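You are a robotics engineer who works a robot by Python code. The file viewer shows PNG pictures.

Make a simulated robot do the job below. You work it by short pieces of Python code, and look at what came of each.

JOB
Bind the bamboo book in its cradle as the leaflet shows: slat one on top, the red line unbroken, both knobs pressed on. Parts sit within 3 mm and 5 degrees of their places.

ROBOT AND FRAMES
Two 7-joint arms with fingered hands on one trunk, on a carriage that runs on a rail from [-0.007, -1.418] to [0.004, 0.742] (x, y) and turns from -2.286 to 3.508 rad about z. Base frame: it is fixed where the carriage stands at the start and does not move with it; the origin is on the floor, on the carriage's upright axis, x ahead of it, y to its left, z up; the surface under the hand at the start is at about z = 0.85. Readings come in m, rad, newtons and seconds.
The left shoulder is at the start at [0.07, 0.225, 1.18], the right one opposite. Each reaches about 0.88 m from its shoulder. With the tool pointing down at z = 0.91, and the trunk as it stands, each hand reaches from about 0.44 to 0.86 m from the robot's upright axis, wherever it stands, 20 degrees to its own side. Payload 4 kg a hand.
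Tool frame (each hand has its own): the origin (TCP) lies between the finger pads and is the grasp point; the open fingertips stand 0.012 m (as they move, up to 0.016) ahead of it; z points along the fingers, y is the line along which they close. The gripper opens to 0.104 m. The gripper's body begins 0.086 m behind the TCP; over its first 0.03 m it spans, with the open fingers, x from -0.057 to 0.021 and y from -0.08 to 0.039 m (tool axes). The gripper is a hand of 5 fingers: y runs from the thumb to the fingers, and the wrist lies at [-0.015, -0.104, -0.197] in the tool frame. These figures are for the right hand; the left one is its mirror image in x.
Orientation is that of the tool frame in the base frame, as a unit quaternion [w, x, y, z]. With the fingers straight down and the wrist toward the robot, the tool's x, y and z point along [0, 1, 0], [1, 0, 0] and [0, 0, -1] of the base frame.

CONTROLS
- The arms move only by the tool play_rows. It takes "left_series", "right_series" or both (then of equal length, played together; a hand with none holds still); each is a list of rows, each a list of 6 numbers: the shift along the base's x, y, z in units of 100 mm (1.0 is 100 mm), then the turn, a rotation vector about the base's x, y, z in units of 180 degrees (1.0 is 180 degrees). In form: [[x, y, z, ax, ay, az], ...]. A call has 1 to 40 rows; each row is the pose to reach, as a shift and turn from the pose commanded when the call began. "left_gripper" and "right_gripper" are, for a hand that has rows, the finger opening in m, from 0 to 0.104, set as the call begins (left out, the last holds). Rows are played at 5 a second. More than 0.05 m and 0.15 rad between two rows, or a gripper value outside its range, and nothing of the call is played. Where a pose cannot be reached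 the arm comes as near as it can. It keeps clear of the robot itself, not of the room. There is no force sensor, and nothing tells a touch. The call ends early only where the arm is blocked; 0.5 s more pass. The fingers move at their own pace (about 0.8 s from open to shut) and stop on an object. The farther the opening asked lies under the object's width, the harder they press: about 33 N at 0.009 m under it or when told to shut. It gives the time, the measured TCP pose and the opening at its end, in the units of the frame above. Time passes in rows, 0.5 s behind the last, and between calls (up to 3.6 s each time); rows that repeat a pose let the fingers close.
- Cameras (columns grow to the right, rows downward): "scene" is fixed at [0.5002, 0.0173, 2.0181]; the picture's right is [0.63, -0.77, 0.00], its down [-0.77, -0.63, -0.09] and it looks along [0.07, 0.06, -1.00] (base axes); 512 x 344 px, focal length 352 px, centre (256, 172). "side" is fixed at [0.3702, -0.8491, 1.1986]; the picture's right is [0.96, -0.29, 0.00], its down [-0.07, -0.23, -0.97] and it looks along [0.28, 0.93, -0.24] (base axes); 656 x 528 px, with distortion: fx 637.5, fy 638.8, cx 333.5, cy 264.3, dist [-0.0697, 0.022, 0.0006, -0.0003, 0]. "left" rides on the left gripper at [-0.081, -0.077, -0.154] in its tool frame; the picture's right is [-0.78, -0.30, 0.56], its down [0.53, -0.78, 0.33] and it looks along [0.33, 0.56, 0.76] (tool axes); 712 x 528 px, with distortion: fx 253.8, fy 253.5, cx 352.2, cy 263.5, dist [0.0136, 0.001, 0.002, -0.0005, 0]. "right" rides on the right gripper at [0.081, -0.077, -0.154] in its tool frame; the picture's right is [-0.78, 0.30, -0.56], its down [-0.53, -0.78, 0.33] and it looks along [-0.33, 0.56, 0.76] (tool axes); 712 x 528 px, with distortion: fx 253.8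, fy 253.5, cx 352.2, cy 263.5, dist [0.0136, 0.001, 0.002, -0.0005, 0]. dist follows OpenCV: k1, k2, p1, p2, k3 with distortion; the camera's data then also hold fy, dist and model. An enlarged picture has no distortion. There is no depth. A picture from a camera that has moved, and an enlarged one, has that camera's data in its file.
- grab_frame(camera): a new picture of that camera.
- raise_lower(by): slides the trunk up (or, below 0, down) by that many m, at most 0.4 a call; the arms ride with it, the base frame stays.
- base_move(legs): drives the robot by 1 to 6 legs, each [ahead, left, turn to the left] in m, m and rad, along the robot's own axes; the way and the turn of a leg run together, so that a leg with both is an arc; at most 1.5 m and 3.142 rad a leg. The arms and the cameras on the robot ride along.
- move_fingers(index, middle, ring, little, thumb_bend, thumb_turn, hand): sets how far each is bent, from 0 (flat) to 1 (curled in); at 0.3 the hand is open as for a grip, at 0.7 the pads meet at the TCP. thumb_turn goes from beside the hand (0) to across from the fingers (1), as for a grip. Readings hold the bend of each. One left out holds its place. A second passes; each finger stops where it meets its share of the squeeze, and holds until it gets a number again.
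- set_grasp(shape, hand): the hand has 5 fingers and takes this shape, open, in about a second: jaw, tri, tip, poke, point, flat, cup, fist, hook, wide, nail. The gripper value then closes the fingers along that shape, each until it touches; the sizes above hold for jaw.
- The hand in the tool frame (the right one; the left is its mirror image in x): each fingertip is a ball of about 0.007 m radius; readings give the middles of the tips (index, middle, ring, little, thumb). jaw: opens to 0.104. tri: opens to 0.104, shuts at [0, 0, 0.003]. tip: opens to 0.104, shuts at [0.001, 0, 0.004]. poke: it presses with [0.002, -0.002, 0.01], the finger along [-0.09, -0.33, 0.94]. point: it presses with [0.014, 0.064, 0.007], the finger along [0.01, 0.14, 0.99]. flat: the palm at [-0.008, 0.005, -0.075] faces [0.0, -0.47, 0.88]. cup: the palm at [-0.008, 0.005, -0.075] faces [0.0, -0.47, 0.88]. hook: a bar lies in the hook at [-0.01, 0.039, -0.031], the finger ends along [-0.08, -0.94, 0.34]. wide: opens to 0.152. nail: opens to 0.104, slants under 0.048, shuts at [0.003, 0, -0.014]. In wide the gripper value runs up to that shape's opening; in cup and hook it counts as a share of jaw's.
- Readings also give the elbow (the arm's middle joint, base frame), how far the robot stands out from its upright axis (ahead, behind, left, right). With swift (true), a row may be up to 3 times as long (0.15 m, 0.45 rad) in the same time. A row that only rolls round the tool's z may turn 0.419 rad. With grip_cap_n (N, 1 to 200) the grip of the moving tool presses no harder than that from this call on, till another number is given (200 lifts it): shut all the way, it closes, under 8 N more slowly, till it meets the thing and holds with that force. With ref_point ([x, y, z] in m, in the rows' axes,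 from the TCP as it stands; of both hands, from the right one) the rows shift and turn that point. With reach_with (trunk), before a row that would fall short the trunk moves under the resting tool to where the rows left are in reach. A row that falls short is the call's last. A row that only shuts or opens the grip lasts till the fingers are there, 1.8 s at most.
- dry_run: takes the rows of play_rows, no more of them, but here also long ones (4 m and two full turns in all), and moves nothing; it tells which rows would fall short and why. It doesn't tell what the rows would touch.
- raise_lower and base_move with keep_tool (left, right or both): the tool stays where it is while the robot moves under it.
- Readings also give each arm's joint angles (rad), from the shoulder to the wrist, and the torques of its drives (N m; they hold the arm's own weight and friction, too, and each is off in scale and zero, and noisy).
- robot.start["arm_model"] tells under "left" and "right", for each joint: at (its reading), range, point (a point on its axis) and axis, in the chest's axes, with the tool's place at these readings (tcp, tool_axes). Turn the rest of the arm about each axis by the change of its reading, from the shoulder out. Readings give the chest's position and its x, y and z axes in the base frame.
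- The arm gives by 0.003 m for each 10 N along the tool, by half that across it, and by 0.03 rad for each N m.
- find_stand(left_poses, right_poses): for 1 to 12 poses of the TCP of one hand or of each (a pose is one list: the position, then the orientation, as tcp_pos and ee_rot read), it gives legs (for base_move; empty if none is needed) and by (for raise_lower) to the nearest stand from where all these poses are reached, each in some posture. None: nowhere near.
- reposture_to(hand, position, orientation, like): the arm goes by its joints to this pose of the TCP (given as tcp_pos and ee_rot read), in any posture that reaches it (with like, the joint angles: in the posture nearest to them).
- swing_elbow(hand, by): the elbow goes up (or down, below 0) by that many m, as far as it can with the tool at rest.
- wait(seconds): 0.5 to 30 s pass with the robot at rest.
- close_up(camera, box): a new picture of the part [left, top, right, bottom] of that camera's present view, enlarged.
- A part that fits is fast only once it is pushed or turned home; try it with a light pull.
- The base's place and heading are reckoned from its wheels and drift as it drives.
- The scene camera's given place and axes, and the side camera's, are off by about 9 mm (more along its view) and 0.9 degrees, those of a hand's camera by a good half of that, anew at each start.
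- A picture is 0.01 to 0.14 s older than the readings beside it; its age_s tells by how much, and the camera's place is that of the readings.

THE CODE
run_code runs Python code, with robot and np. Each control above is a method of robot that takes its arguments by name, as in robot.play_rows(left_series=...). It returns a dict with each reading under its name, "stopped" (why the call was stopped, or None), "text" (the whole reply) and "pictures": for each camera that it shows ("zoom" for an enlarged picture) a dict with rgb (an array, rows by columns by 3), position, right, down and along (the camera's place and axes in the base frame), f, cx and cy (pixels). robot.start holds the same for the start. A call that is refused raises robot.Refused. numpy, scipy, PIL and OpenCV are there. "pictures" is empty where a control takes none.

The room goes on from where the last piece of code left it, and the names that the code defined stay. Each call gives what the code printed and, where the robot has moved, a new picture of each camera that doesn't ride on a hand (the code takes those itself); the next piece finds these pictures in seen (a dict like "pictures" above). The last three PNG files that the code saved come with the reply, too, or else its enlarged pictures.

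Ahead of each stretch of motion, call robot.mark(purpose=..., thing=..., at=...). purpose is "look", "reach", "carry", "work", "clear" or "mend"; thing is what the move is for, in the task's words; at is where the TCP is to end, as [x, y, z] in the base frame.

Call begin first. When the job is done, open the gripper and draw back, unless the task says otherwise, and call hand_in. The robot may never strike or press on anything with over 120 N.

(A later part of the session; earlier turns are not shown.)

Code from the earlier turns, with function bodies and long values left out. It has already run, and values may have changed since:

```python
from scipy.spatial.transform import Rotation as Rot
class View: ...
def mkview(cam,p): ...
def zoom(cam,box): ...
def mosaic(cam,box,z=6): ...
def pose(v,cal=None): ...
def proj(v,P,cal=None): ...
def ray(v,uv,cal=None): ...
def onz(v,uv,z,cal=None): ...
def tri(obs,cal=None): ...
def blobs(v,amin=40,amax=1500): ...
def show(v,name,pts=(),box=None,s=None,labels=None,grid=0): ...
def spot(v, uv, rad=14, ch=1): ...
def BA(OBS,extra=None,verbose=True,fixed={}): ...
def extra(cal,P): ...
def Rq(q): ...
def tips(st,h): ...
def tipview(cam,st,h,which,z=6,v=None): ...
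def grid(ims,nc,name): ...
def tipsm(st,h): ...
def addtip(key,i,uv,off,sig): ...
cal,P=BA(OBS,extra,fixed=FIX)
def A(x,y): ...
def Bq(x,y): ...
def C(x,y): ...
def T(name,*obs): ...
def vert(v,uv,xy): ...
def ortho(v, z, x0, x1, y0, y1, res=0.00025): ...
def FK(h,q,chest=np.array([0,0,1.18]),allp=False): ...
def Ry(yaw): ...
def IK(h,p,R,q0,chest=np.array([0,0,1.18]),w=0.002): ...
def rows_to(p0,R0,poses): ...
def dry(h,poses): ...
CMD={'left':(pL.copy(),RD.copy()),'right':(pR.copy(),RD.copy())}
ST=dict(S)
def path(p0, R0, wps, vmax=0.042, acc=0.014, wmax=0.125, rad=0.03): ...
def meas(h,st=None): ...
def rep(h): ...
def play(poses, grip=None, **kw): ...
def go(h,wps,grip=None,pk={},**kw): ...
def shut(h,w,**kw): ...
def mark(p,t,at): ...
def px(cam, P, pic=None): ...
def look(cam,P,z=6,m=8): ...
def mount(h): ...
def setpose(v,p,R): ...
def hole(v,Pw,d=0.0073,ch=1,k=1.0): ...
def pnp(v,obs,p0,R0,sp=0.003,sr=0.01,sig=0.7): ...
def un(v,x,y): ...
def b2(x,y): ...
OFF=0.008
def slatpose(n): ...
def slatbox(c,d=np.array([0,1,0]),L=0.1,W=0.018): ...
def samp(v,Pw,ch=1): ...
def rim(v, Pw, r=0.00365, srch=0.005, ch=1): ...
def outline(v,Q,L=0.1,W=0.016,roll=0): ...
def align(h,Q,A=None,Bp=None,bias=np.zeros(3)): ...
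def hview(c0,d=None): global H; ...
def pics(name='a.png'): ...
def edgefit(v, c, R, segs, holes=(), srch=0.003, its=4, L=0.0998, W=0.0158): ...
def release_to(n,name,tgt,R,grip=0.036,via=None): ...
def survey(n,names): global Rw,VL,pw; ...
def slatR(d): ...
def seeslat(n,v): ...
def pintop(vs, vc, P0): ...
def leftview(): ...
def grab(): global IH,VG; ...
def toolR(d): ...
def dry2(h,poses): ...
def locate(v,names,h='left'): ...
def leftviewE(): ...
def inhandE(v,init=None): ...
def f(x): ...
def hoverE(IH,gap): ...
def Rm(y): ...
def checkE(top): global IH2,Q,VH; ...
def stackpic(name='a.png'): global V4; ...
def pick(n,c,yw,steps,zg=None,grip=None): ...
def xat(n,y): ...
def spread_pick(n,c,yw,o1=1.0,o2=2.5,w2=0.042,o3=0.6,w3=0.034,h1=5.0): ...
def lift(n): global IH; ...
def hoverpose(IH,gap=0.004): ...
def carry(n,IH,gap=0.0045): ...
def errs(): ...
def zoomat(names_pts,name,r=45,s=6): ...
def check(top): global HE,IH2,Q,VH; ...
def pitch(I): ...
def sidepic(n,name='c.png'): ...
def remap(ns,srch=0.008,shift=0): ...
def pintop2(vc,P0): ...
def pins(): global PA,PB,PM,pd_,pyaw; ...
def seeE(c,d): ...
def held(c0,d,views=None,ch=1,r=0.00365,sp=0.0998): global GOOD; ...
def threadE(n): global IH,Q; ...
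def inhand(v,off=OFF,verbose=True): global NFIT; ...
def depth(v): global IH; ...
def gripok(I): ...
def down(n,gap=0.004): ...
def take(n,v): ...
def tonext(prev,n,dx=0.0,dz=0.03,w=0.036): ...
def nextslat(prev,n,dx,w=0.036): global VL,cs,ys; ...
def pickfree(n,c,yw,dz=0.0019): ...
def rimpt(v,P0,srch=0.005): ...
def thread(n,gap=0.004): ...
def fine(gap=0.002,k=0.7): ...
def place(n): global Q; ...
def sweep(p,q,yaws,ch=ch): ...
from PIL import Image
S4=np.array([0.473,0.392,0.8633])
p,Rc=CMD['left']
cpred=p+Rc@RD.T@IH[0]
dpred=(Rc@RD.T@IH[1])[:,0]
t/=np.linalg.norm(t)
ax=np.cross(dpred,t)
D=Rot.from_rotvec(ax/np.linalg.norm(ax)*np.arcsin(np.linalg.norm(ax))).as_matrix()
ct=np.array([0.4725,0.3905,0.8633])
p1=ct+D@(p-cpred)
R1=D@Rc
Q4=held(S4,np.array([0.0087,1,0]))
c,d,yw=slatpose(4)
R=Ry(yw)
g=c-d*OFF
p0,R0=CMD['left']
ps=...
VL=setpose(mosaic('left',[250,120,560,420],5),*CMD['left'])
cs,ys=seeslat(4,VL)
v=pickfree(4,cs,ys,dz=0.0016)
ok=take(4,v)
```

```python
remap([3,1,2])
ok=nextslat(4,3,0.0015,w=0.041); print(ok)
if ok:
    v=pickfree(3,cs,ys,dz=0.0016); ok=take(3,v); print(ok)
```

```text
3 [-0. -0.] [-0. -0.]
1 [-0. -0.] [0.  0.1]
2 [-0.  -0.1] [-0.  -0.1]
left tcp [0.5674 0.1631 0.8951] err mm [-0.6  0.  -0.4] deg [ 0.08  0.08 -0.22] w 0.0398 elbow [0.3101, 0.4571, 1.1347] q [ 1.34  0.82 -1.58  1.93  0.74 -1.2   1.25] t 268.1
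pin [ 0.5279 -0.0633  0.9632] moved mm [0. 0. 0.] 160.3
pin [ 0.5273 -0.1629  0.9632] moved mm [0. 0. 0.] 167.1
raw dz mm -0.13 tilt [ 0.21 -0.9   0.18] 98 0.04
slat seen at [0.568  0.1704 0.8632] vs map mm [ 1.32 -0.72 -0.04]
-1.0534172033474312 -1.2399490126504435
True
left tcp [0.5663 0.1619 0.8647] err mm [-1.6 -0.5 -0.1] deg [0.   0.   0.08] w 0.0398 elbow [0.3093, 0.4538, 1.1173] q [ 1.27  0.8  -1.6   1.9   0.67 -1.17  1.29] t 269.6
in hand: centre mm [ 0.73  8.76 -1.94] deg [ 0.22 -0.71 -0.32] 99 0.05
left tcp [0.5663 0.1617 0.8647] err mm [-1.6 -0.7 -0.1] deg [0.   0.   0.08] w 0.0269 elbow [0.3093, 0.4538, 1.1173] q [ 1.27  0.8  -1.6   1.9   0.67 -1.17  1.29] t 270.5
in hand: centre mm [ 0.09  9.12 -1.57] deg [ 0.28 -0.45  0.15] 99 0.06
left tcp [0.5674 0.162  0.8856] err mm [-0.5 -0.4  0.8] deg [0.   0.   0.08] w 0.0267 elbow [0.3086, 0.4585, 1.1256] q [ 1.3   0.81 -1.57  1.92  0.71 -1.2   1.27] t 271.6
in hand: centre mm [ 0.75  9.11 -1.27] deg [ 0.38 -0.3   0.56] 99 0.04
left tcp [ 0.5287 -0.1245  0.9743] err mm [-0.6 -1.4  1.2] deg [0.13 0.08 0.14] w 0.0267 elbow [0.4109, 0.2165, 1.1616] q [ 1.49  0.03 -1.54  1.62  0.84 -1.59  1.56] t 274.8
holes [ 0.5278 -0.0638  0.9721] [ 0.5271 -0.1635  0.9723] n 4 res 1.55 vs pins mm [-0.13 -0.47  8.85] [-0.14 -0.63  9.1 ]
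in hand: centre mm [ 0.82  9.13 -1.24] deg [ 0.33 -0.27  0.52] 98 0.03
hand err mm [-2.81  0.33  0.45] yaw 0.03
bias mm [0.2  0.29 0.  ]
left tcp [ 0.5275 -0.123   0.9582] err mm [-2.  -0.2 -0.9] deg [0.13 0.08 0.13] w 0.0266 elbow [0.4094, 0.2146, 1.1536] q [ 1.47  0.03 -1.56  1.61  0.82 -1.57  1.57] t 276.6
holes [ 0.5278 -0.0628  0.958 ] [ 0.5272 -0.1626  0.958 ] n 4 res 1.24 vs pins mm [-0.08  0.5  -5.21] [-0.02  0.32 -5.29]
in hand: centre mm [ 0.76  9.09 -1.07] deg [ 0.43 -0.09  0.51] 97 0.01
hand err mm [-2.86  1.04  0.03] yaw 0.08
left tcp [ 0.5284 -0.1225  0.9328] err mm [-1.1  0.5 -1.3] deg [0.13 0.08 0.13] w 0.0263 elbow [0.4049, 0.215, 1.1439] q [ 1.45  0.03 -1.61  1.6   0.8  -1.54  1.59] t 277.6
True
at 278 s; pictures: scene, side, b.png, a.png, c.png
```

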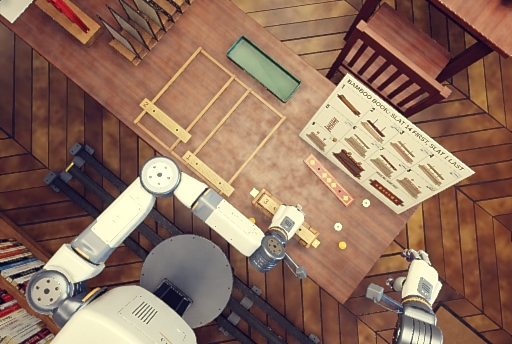

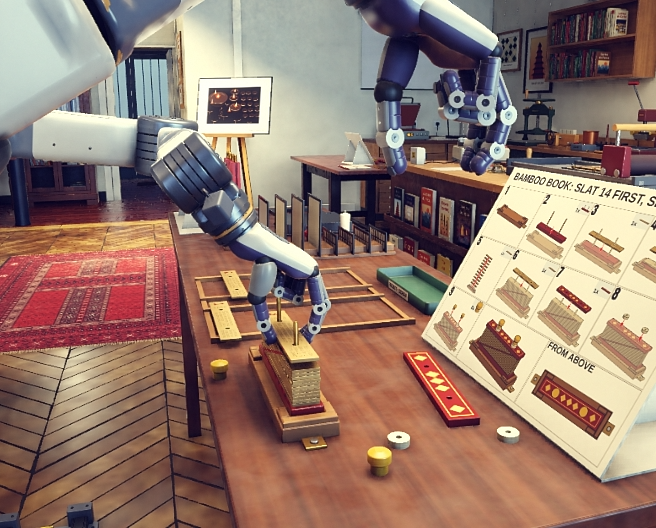

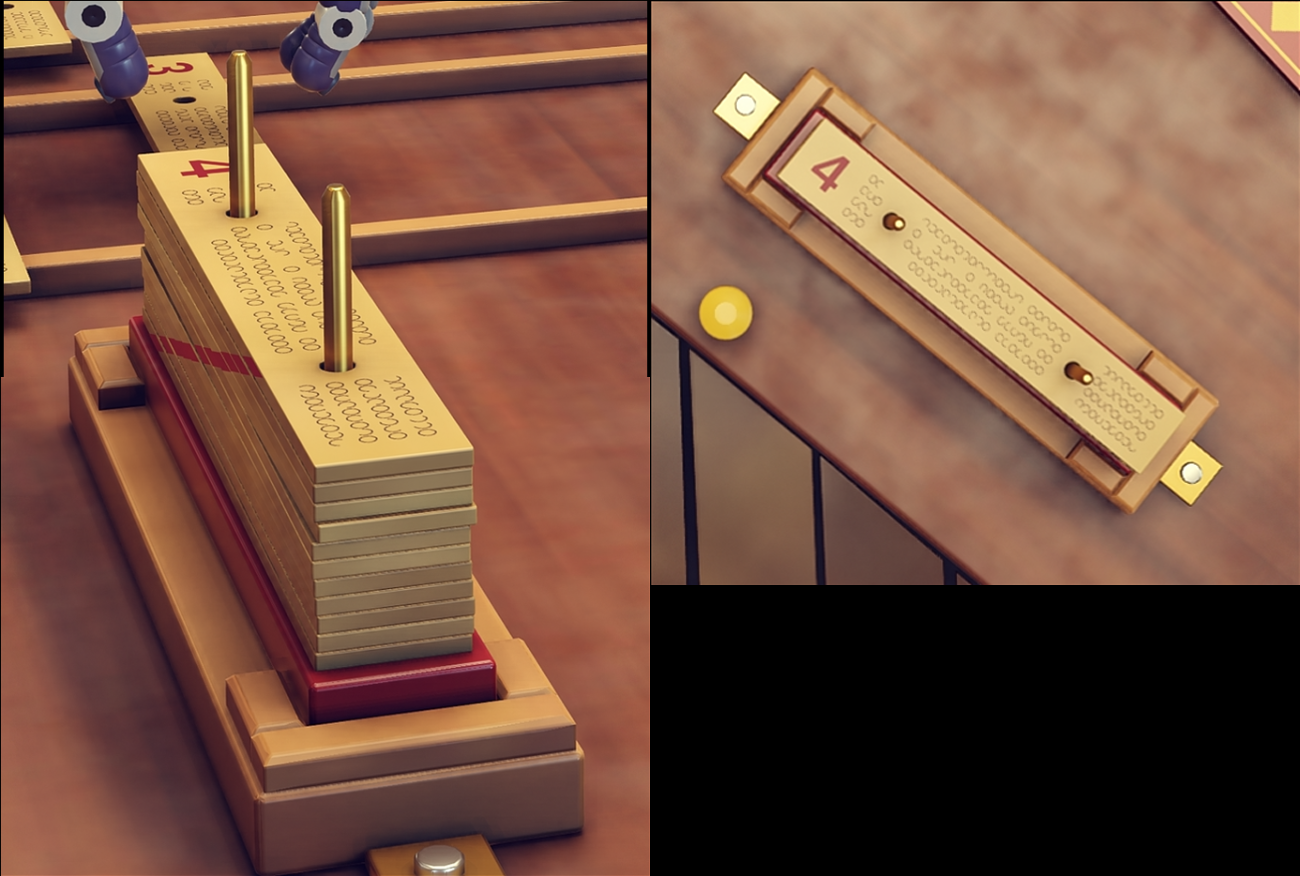

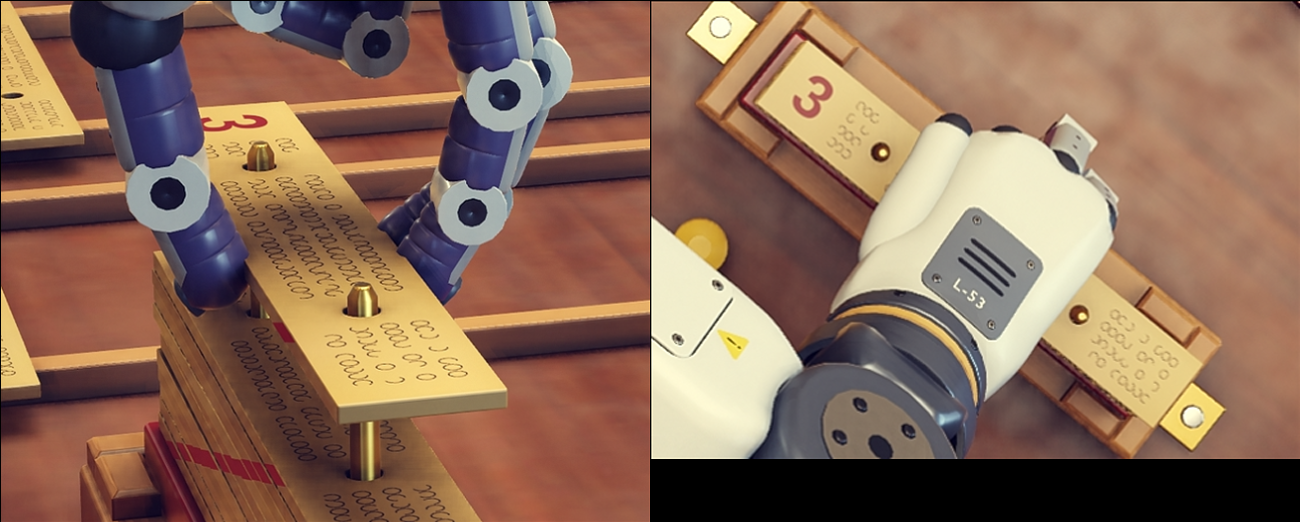

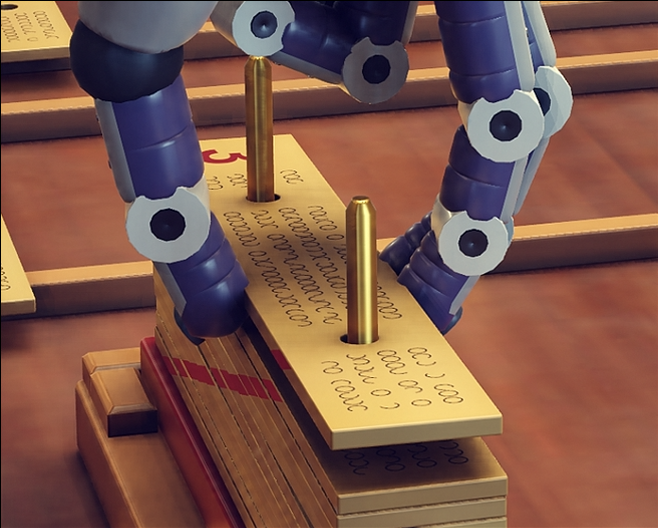

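```python
ok=nextslat(3,2,0.0015,w=0.041); print(ok)
if ok:
    v=pickfree(2,cs,ys,dz=0.0019); ok=take(2,v); print(ok)
```

```text
left tcp [0.5299 0.3862 0.8943] err mm [-1.  -0.3 -1.2] deg [0.08 0.24 0.04] w 0.0416 elbow [0.1533, 0.5524, 1.1641] q [ 1.28  1.37 -1.54  1.93  0.98 -0.84  0.78] t 282.8
pin [ 0.528  -0.0633  0.9632] moved mm [0.05 0.04 0.  ] 159.1
pin [ 0.5273 -0.1629  0.9632] moved mm [0. 0. 0.] 157.9
raw dz mm 0.03 tilt [ 0.16 -1.08 -0.  ] 98 0.03
slat seen at [0.5303 0.3949 0.8633] vs map mm [0.85 0.37 0.01]
-0.5304897543312544 -0.527258043793106
True
left tcp [0.5298 0.3877 0.8658] err mm [-0.4  0.8  0.6] deg [0.08 0.24 0.21] w 0.0416 elbow [0.1603, 0.5518, 1.1562] q [ 1.22  1.35 -1.56  1.9   0.91 -0.78  0.82] t 284.1
in hand: centre mm [-0.14  7.66 -2.73] deg [ 0.15 -0.95 -0.07] 99 0.03
left tcp [0.5299 0.3876 0.8658] err mm [-0.3  0.7  0.6] deg [0.08 0.24 0.21] w 0.0291 elbow [0.1603, 0.5518, 1.1562] q [ 1.22  1.35 -1.56  1.9   0.91 -0.78  0.82] t 285.2
in hand: centre mm [ 0.25  7.84 -2.33] deg [-0.1  -0.8  -0.44] 99 0.03
left tcp [0.5284 0.3859 0.8853] err mm [-1.8 -1.   0.1] deg [0.08 0.24 0.21] w 0.0276 elbow [0.155, 0.5544, 1.1584] q [ 1.25  1.37 -1.53  1.92  0.96 -0.83  0.79] t 286.2
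in hand: centre mm [ 0.16  7.79 -2.6 ] deg [-0.69 -0.55 -0.7 ] 99 0.04
left tcp [ 0.5293 -0.122   0.9761] err mm [-0.8 -0.2  1.9] deg [-0.2  -0.16 -0.13] w 0.0268 elbow [0.41, 0.2131, 1.1619] q [ 1.49  0.02 -1.54  1.61  0.84 -1.62  1.56] t 290.5
holes [ 0.5278 -0.0635  0.9731] [ 0.5275 -0.1632  0.9716] n 4 res 2.14 vs pins mm [-0.18 -0.24  9.83] [ 0.27 -0.34  8.37]
in hand: centre mm [ 0.36  7.79 -2.47] deg [ 0.39  0.04 -0.31] 99 0.03
hand err mm [-2.76  0.62  0.47] yaw -0.14
bias mm [0.05 0.23 0.  ]
left tcp [ 0.5305 -0.1213  0.9601] err mm [ 0.3  0.3 -0. ] deg [-0.2  -0.15  0.05] w 0.0268 elbow [0.4095, 0.2089, 1.1592] q [ 1.49  0.02 -1.57  1.61  0.84 -1.59  1.58] t 292.1
holes [ 0.5276 -0.0633  0.9587] [ 0.5273 -0.163   0.9572] n 4 res 1.53 vs pins mm [-0.38  0.03 -4.58] [ 0.01 -0.11 -6.01]
in hand: centre mm [ 0.24  7.85 -2.24] deg [ 0.2   0.44 -0.38] 96 0.01
hand err mm [-2.95  0.58 -0.05] yaw 0.08
left tcp [ 0.5287 -0.1223  0.9393] err mm [-1.5 -0.7  0.1] deg [-0.12 -0.07  0.05] w 0.0268 elbow [0.4088, 0.2126, 1.1471] q [ 1.46  0.02 -1.6   1.6   0.81 -1.57  1.59] t 293.1
True
at 293 s; pictures: scene, side, b.png, a.png, c.png
```

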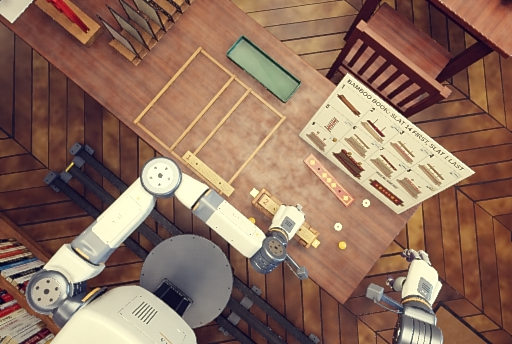

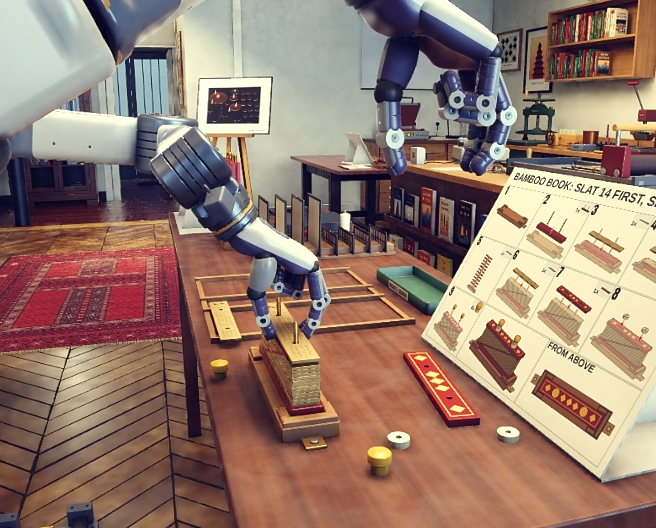

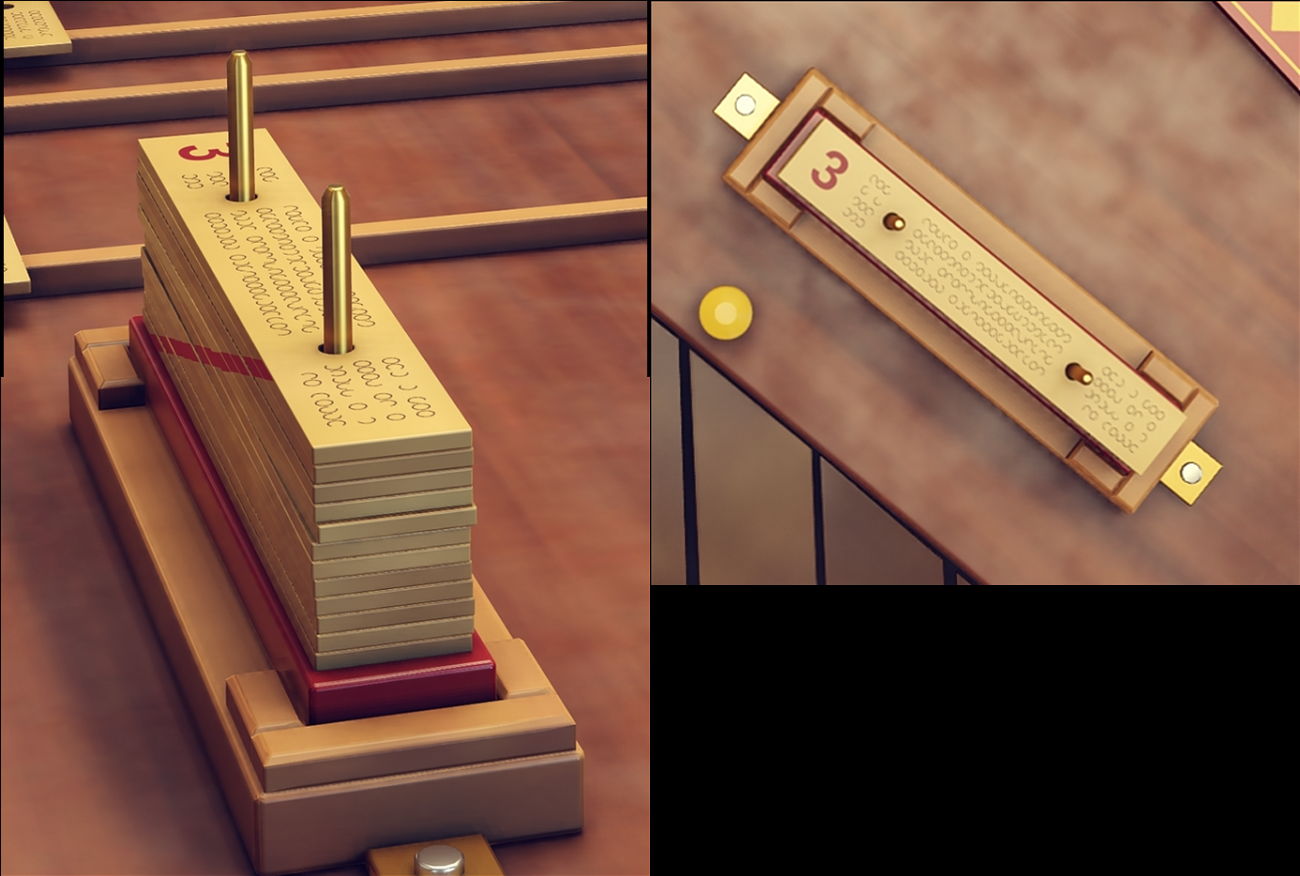

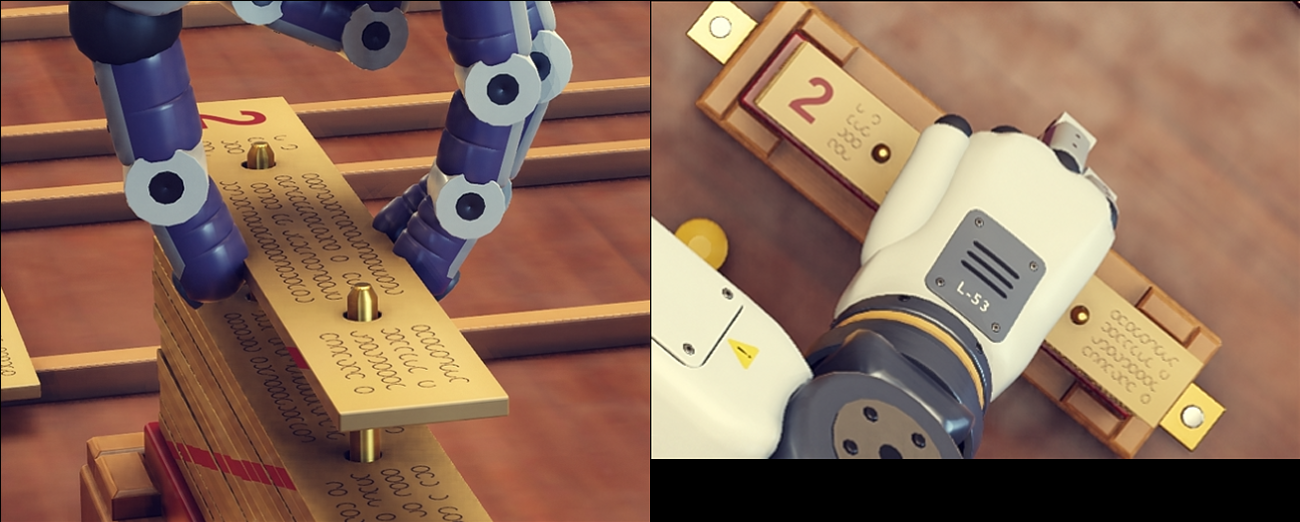

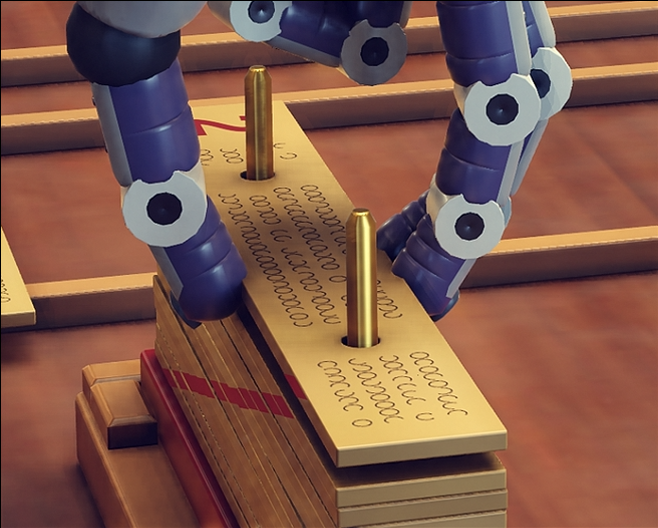

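```python
ok=nextslat(2,1,0.0,w=0.036); print(ok)
if ok:
    v=pick(1,cs,ys,[(0,3.8),(-13.5,3.8),(-11.6,0)],zg=cs[2]+0.0019); show(v,'c.png',s=0.6); print(ST['left_joint torques'])
```

```text
left tcp [0.4814 0.1642 0.8952] err mm [-1.3 -0.6 -0.3] deg [-0.32  0.   -0.1 ] w 0.034 elbow [0.283, 0.4854, 1.1278] q [ 1.3   0.93 -1.6   2.24  0.66 -1.34  1.42] t 297.1
pin [ 0.5279 -0.0633  0.9632] moved mm [-0.05 -0.04  0.  ] 160.3
pin [ 0.5273 -0.1629  0.9632] moved mm [0. 0. 0.] 156.6
raw dz mm -0.7 tilt [ 0.49 -0.83  0.05] 98 0.02
slat seen at [0.4838 0.1726 0.8631] vs map mm [ 0.94 -0.17 -0.21]
-0.8238494772183198 -0.8763076867854998
True
left tcp [0.4712 0.1637 0.8654] err mm [-0.8 -1.1  0.4] deg [-0.24  0.08 -0.15] w 0.034 elbow [0.2783, 0.4861, 1.114] q [ 1.24  0.93 -1.65  2.24  0.56 -1.31  1.47] t 299.6
in hand: centre mm [ 2.64  8.02 -2.15] deg [ 0.47 -0.73 -0.97] 99 0.05
[10.56, 2.39, 8.19, 4.09, -1.13, 0.08, -0.11]
at 300 s; pictures: scene, side, b.png, c.png
```

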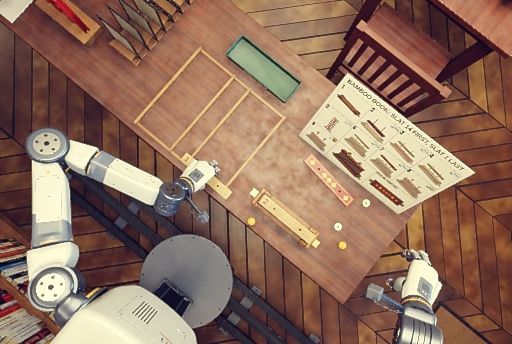

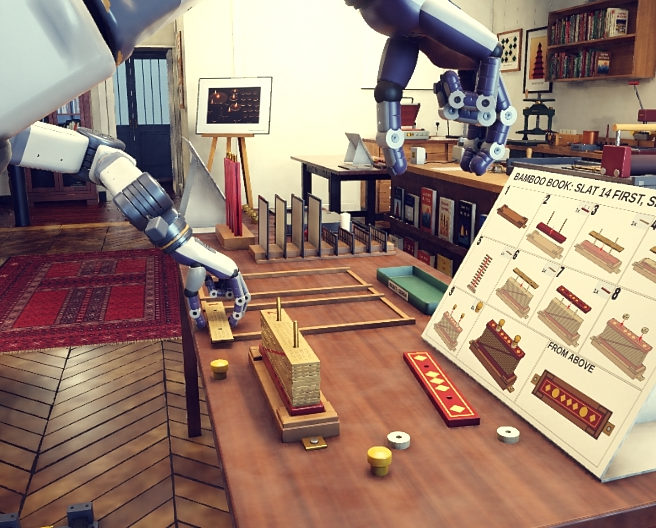

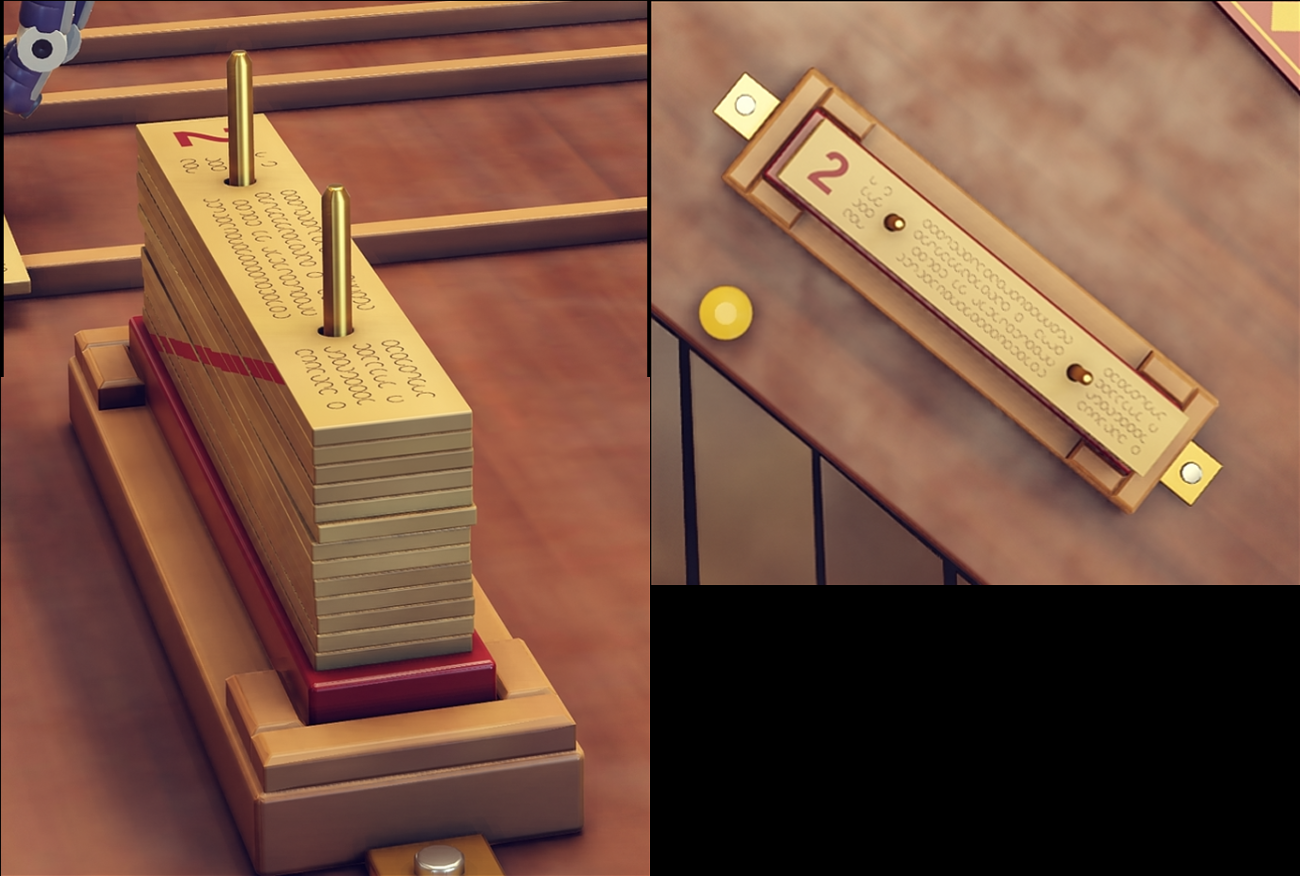

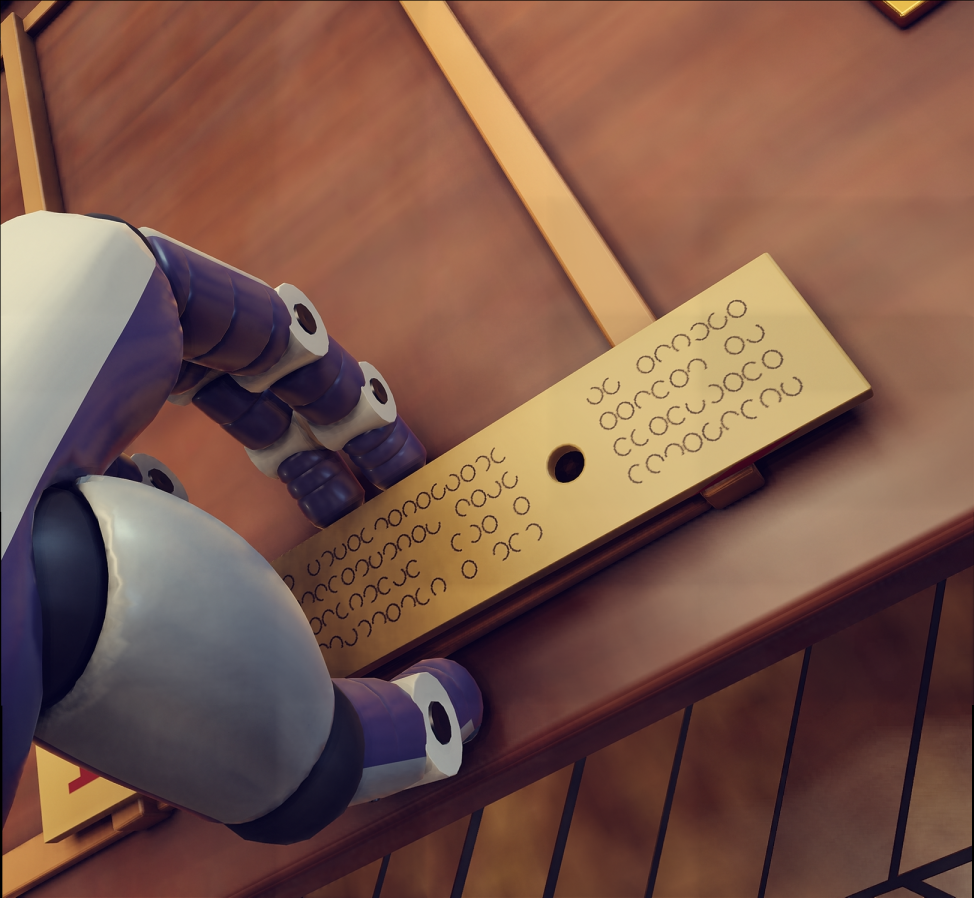

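```python
ok=take(1,v); print(ok)
```

```text
left tcp [0.4713 0.1635 0.8656] err mm [-0.7 -1.3  0.6] deg [-0.24  0.08 -0.15] w 0.0263 elbow [0.2783, 0.4861, 1.114] q [ 1.24  0.93 -1.65  2.24  0.56 -1.31  1.47] t 300.7
in hand: centre mm [ 0.14  8.28 -1.81] deg [ 0.24  0.   -1.36] 99 0.03
left tcp [0.4722 0.165  0.8856] err mm [0.2 0.2 0.6] deg [-0.32  0.   -0.15] w 0.0263 elbow [0.2757, 0.4888, 1.1255] q [ 1.28  0.94 -1.62  2.26  0.61 -1.34  1.44] t 301.7
in hand: centre mm [ 0.13  8.26 -1.91] deg [-0.19 -0.06 -1.21] 99 0.04
left tcp [ 0.5296 -0.1238  0.9728] err mm [-0.6 -1.5 -0.8] deg [ 0.04  0.25 -0.25] w 0.025 elbow [0.4068, 0.2086, 1.165] q [ 1.5   0.02 -1.54  1.6   0.86 -1.61  1.57] t 304.9
holes [ 0.5285 -0.0632  0.9742] [ 0.5258 -0.1629  0.9708] n 4 res 1.79 vs pins mm [ 0.57  0.1  10.92] [-1.49  0.03  7.61]
in hand: centre mm [ 0.04  8.79 -1.63] deg [ 1.82 -0.89 -2.07] 99 0.08
hand err mm [-2.96  0.44  0.48] yaw -0.33
correct mm [ 0.46 -0.06  0.  ] deg [-1.91  0.01  1.18]
left tcp [ 0.5295 -0.1223  0.9712] err mm [-1.1 -0.1  0.6] deg [ 0.44 -0.1  -0.14] w 0.025 elbow [0.4088, 0.2153, 1.1598] q [ 1.48  0.02 -1.54  1.61  0.84 -1.61  1.59] t 305.8
holes [ 0.5283 -0.063   0.9703] [ 0.5274 -0.1627  0.969 ] n 4 res 1.29 vs pins mm [0.41 0.37 7.09] [0.19 0.2  5.8 ]
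in hand: centre mm [-0.03  8.83 -1.48] deg [ 1.7  -0.66 -2.11] 99 0.06
hand err mm [-2.44  0.63  0.8 ] yaw -0.18
bias mm [ 0.02 -0.33  0.  ]
left tcp [ 0.5294 -0.1219  0.9589] err mm [-1.3  0.7 -0.2] deg [-0.04 -0.26  0.09] w 0.0256 elbow [0.4104, 0.2132, 1.151] q [ 1.46  0.02 -1.56  1.61  0.81 -1.6   1.61] t 307.3
holes [ 0.5274 -0.0635  0.9587] [ 0.5278 -0.1632  0.9565] n 4 res 1.45 vs pins mm [-0.52 -0.2  -4.54] [ 0.54 -0.35 -6.74]
in hand: centre mm [ 0.07  8.35 -1.22] deg [ 2.61 -0.14 -1.77] 99 0.01
hand err mm [-2.85  0.88 -0.11] yaw 0.14
left tcp [ 0.5315 -0.1217  0.9428] err mm [0.8 0.7 0.3] deg [-0.04 -0.26  0.09] w 0.0255 elbow [0.4063, 0.2135, 1.1448] q [ 1.44  0.02 -1.57  1.61  0.78 -1.58  1.62] t 308.1
True
at 308 s; pictures: scene, side, a.png, c.png
```

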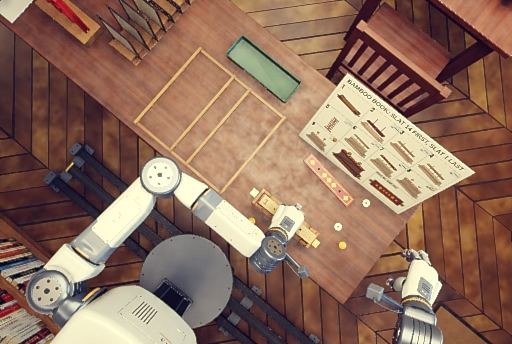

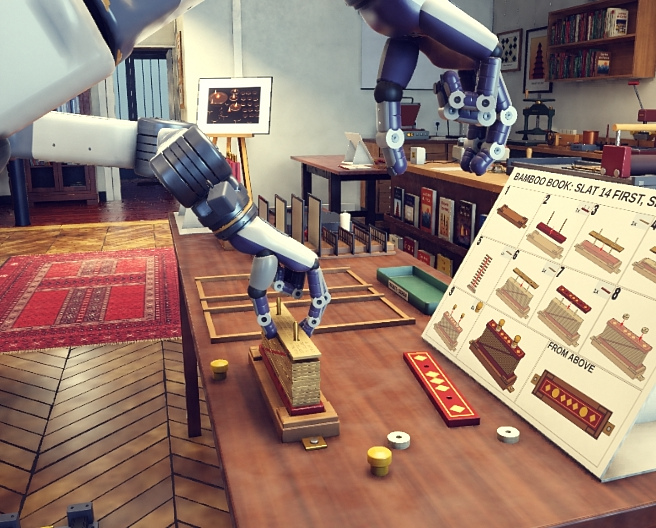

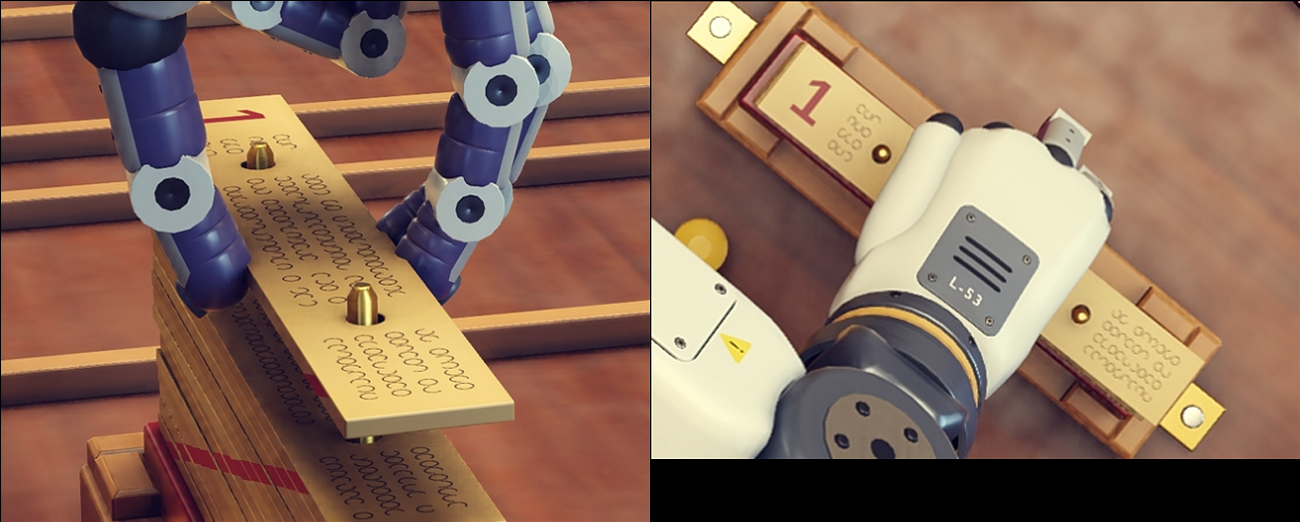

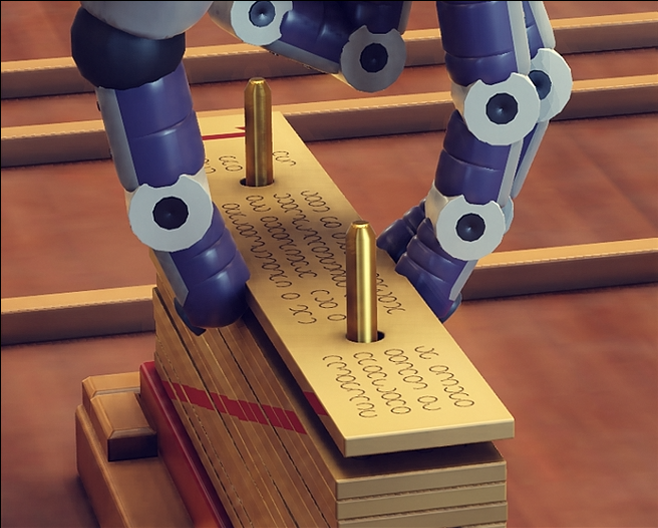

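```python
vl=mosaic('side',[425,165,656,480],4); show(vl,'a.png',s=1.1)
vp=mosaic('side',[355,340,530,485],6); show(vp,'b.png',s=1.1)
vq=mosaic('scene',[295,145,385,260],6); show(vq,'c.png',s=1.3)
print(vl.img.shape,vp.img.shape,vq.img.shape)
```

```text
(1291, 954, 3) (885, 1073, 3) (690, 540, 3)
at 308 s; pictures: a.png, b.png, c.png
```

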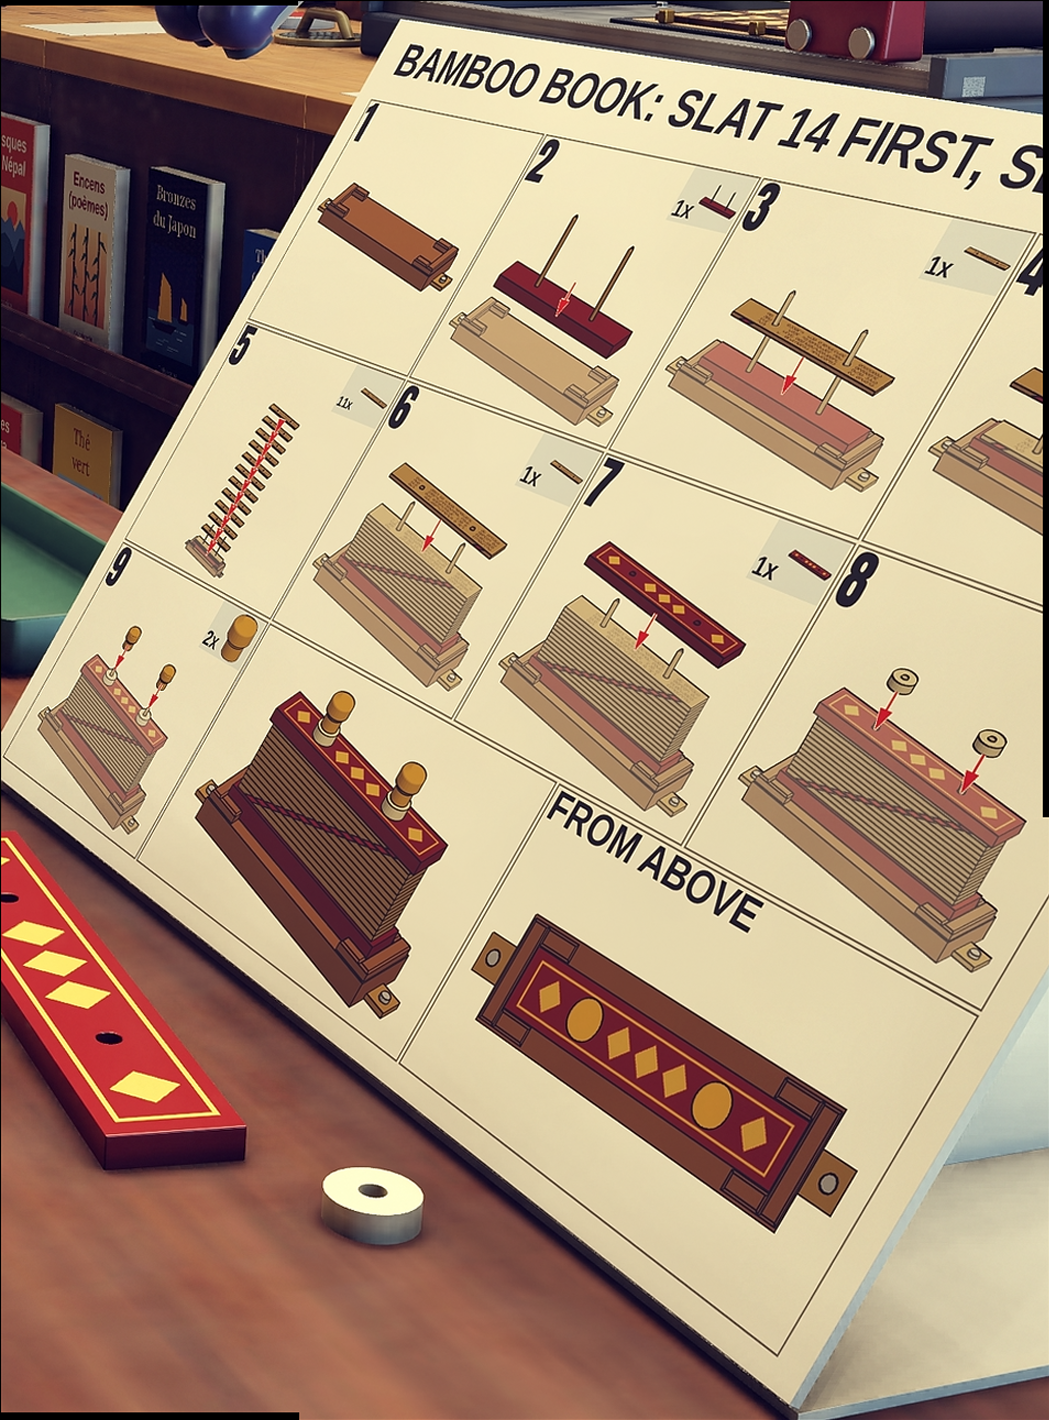

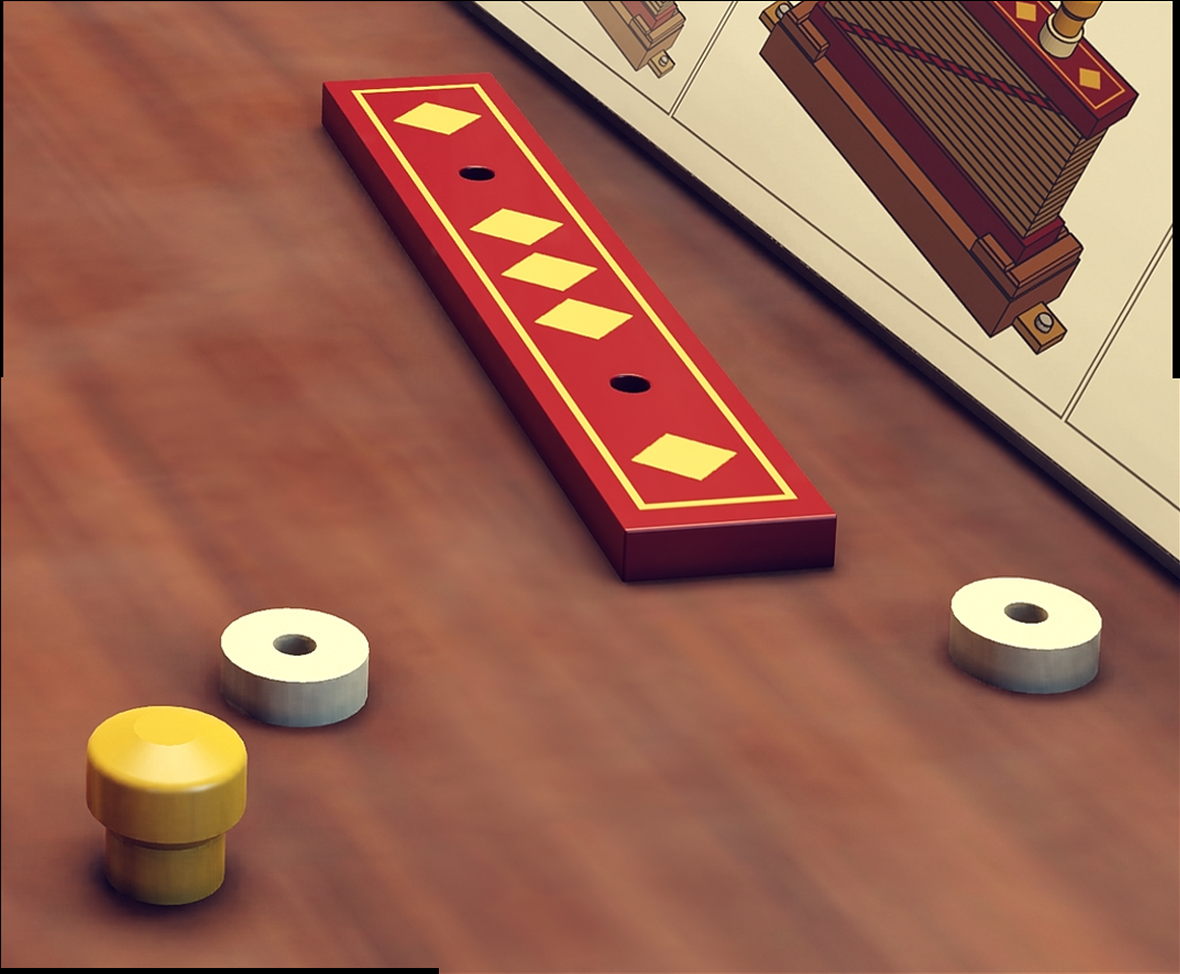

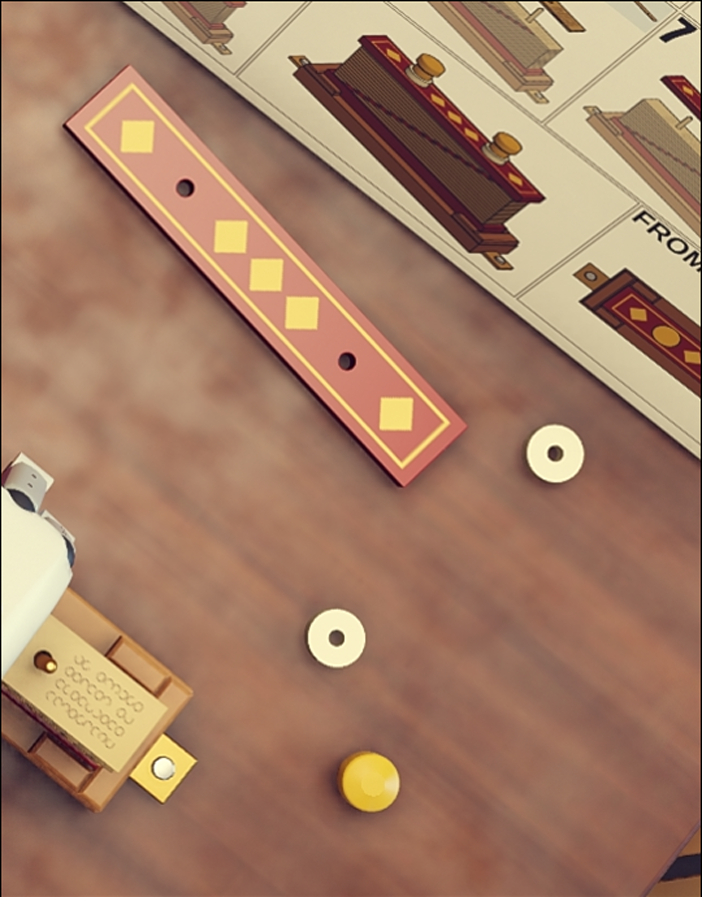

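```python
im=ortho(vq,0.859,0.55,0.82,-0.34,-0.03,res=0.00025); Image.fromarray(im).save('a.png')
```

```text
at 308 s; pictures: a.png
```

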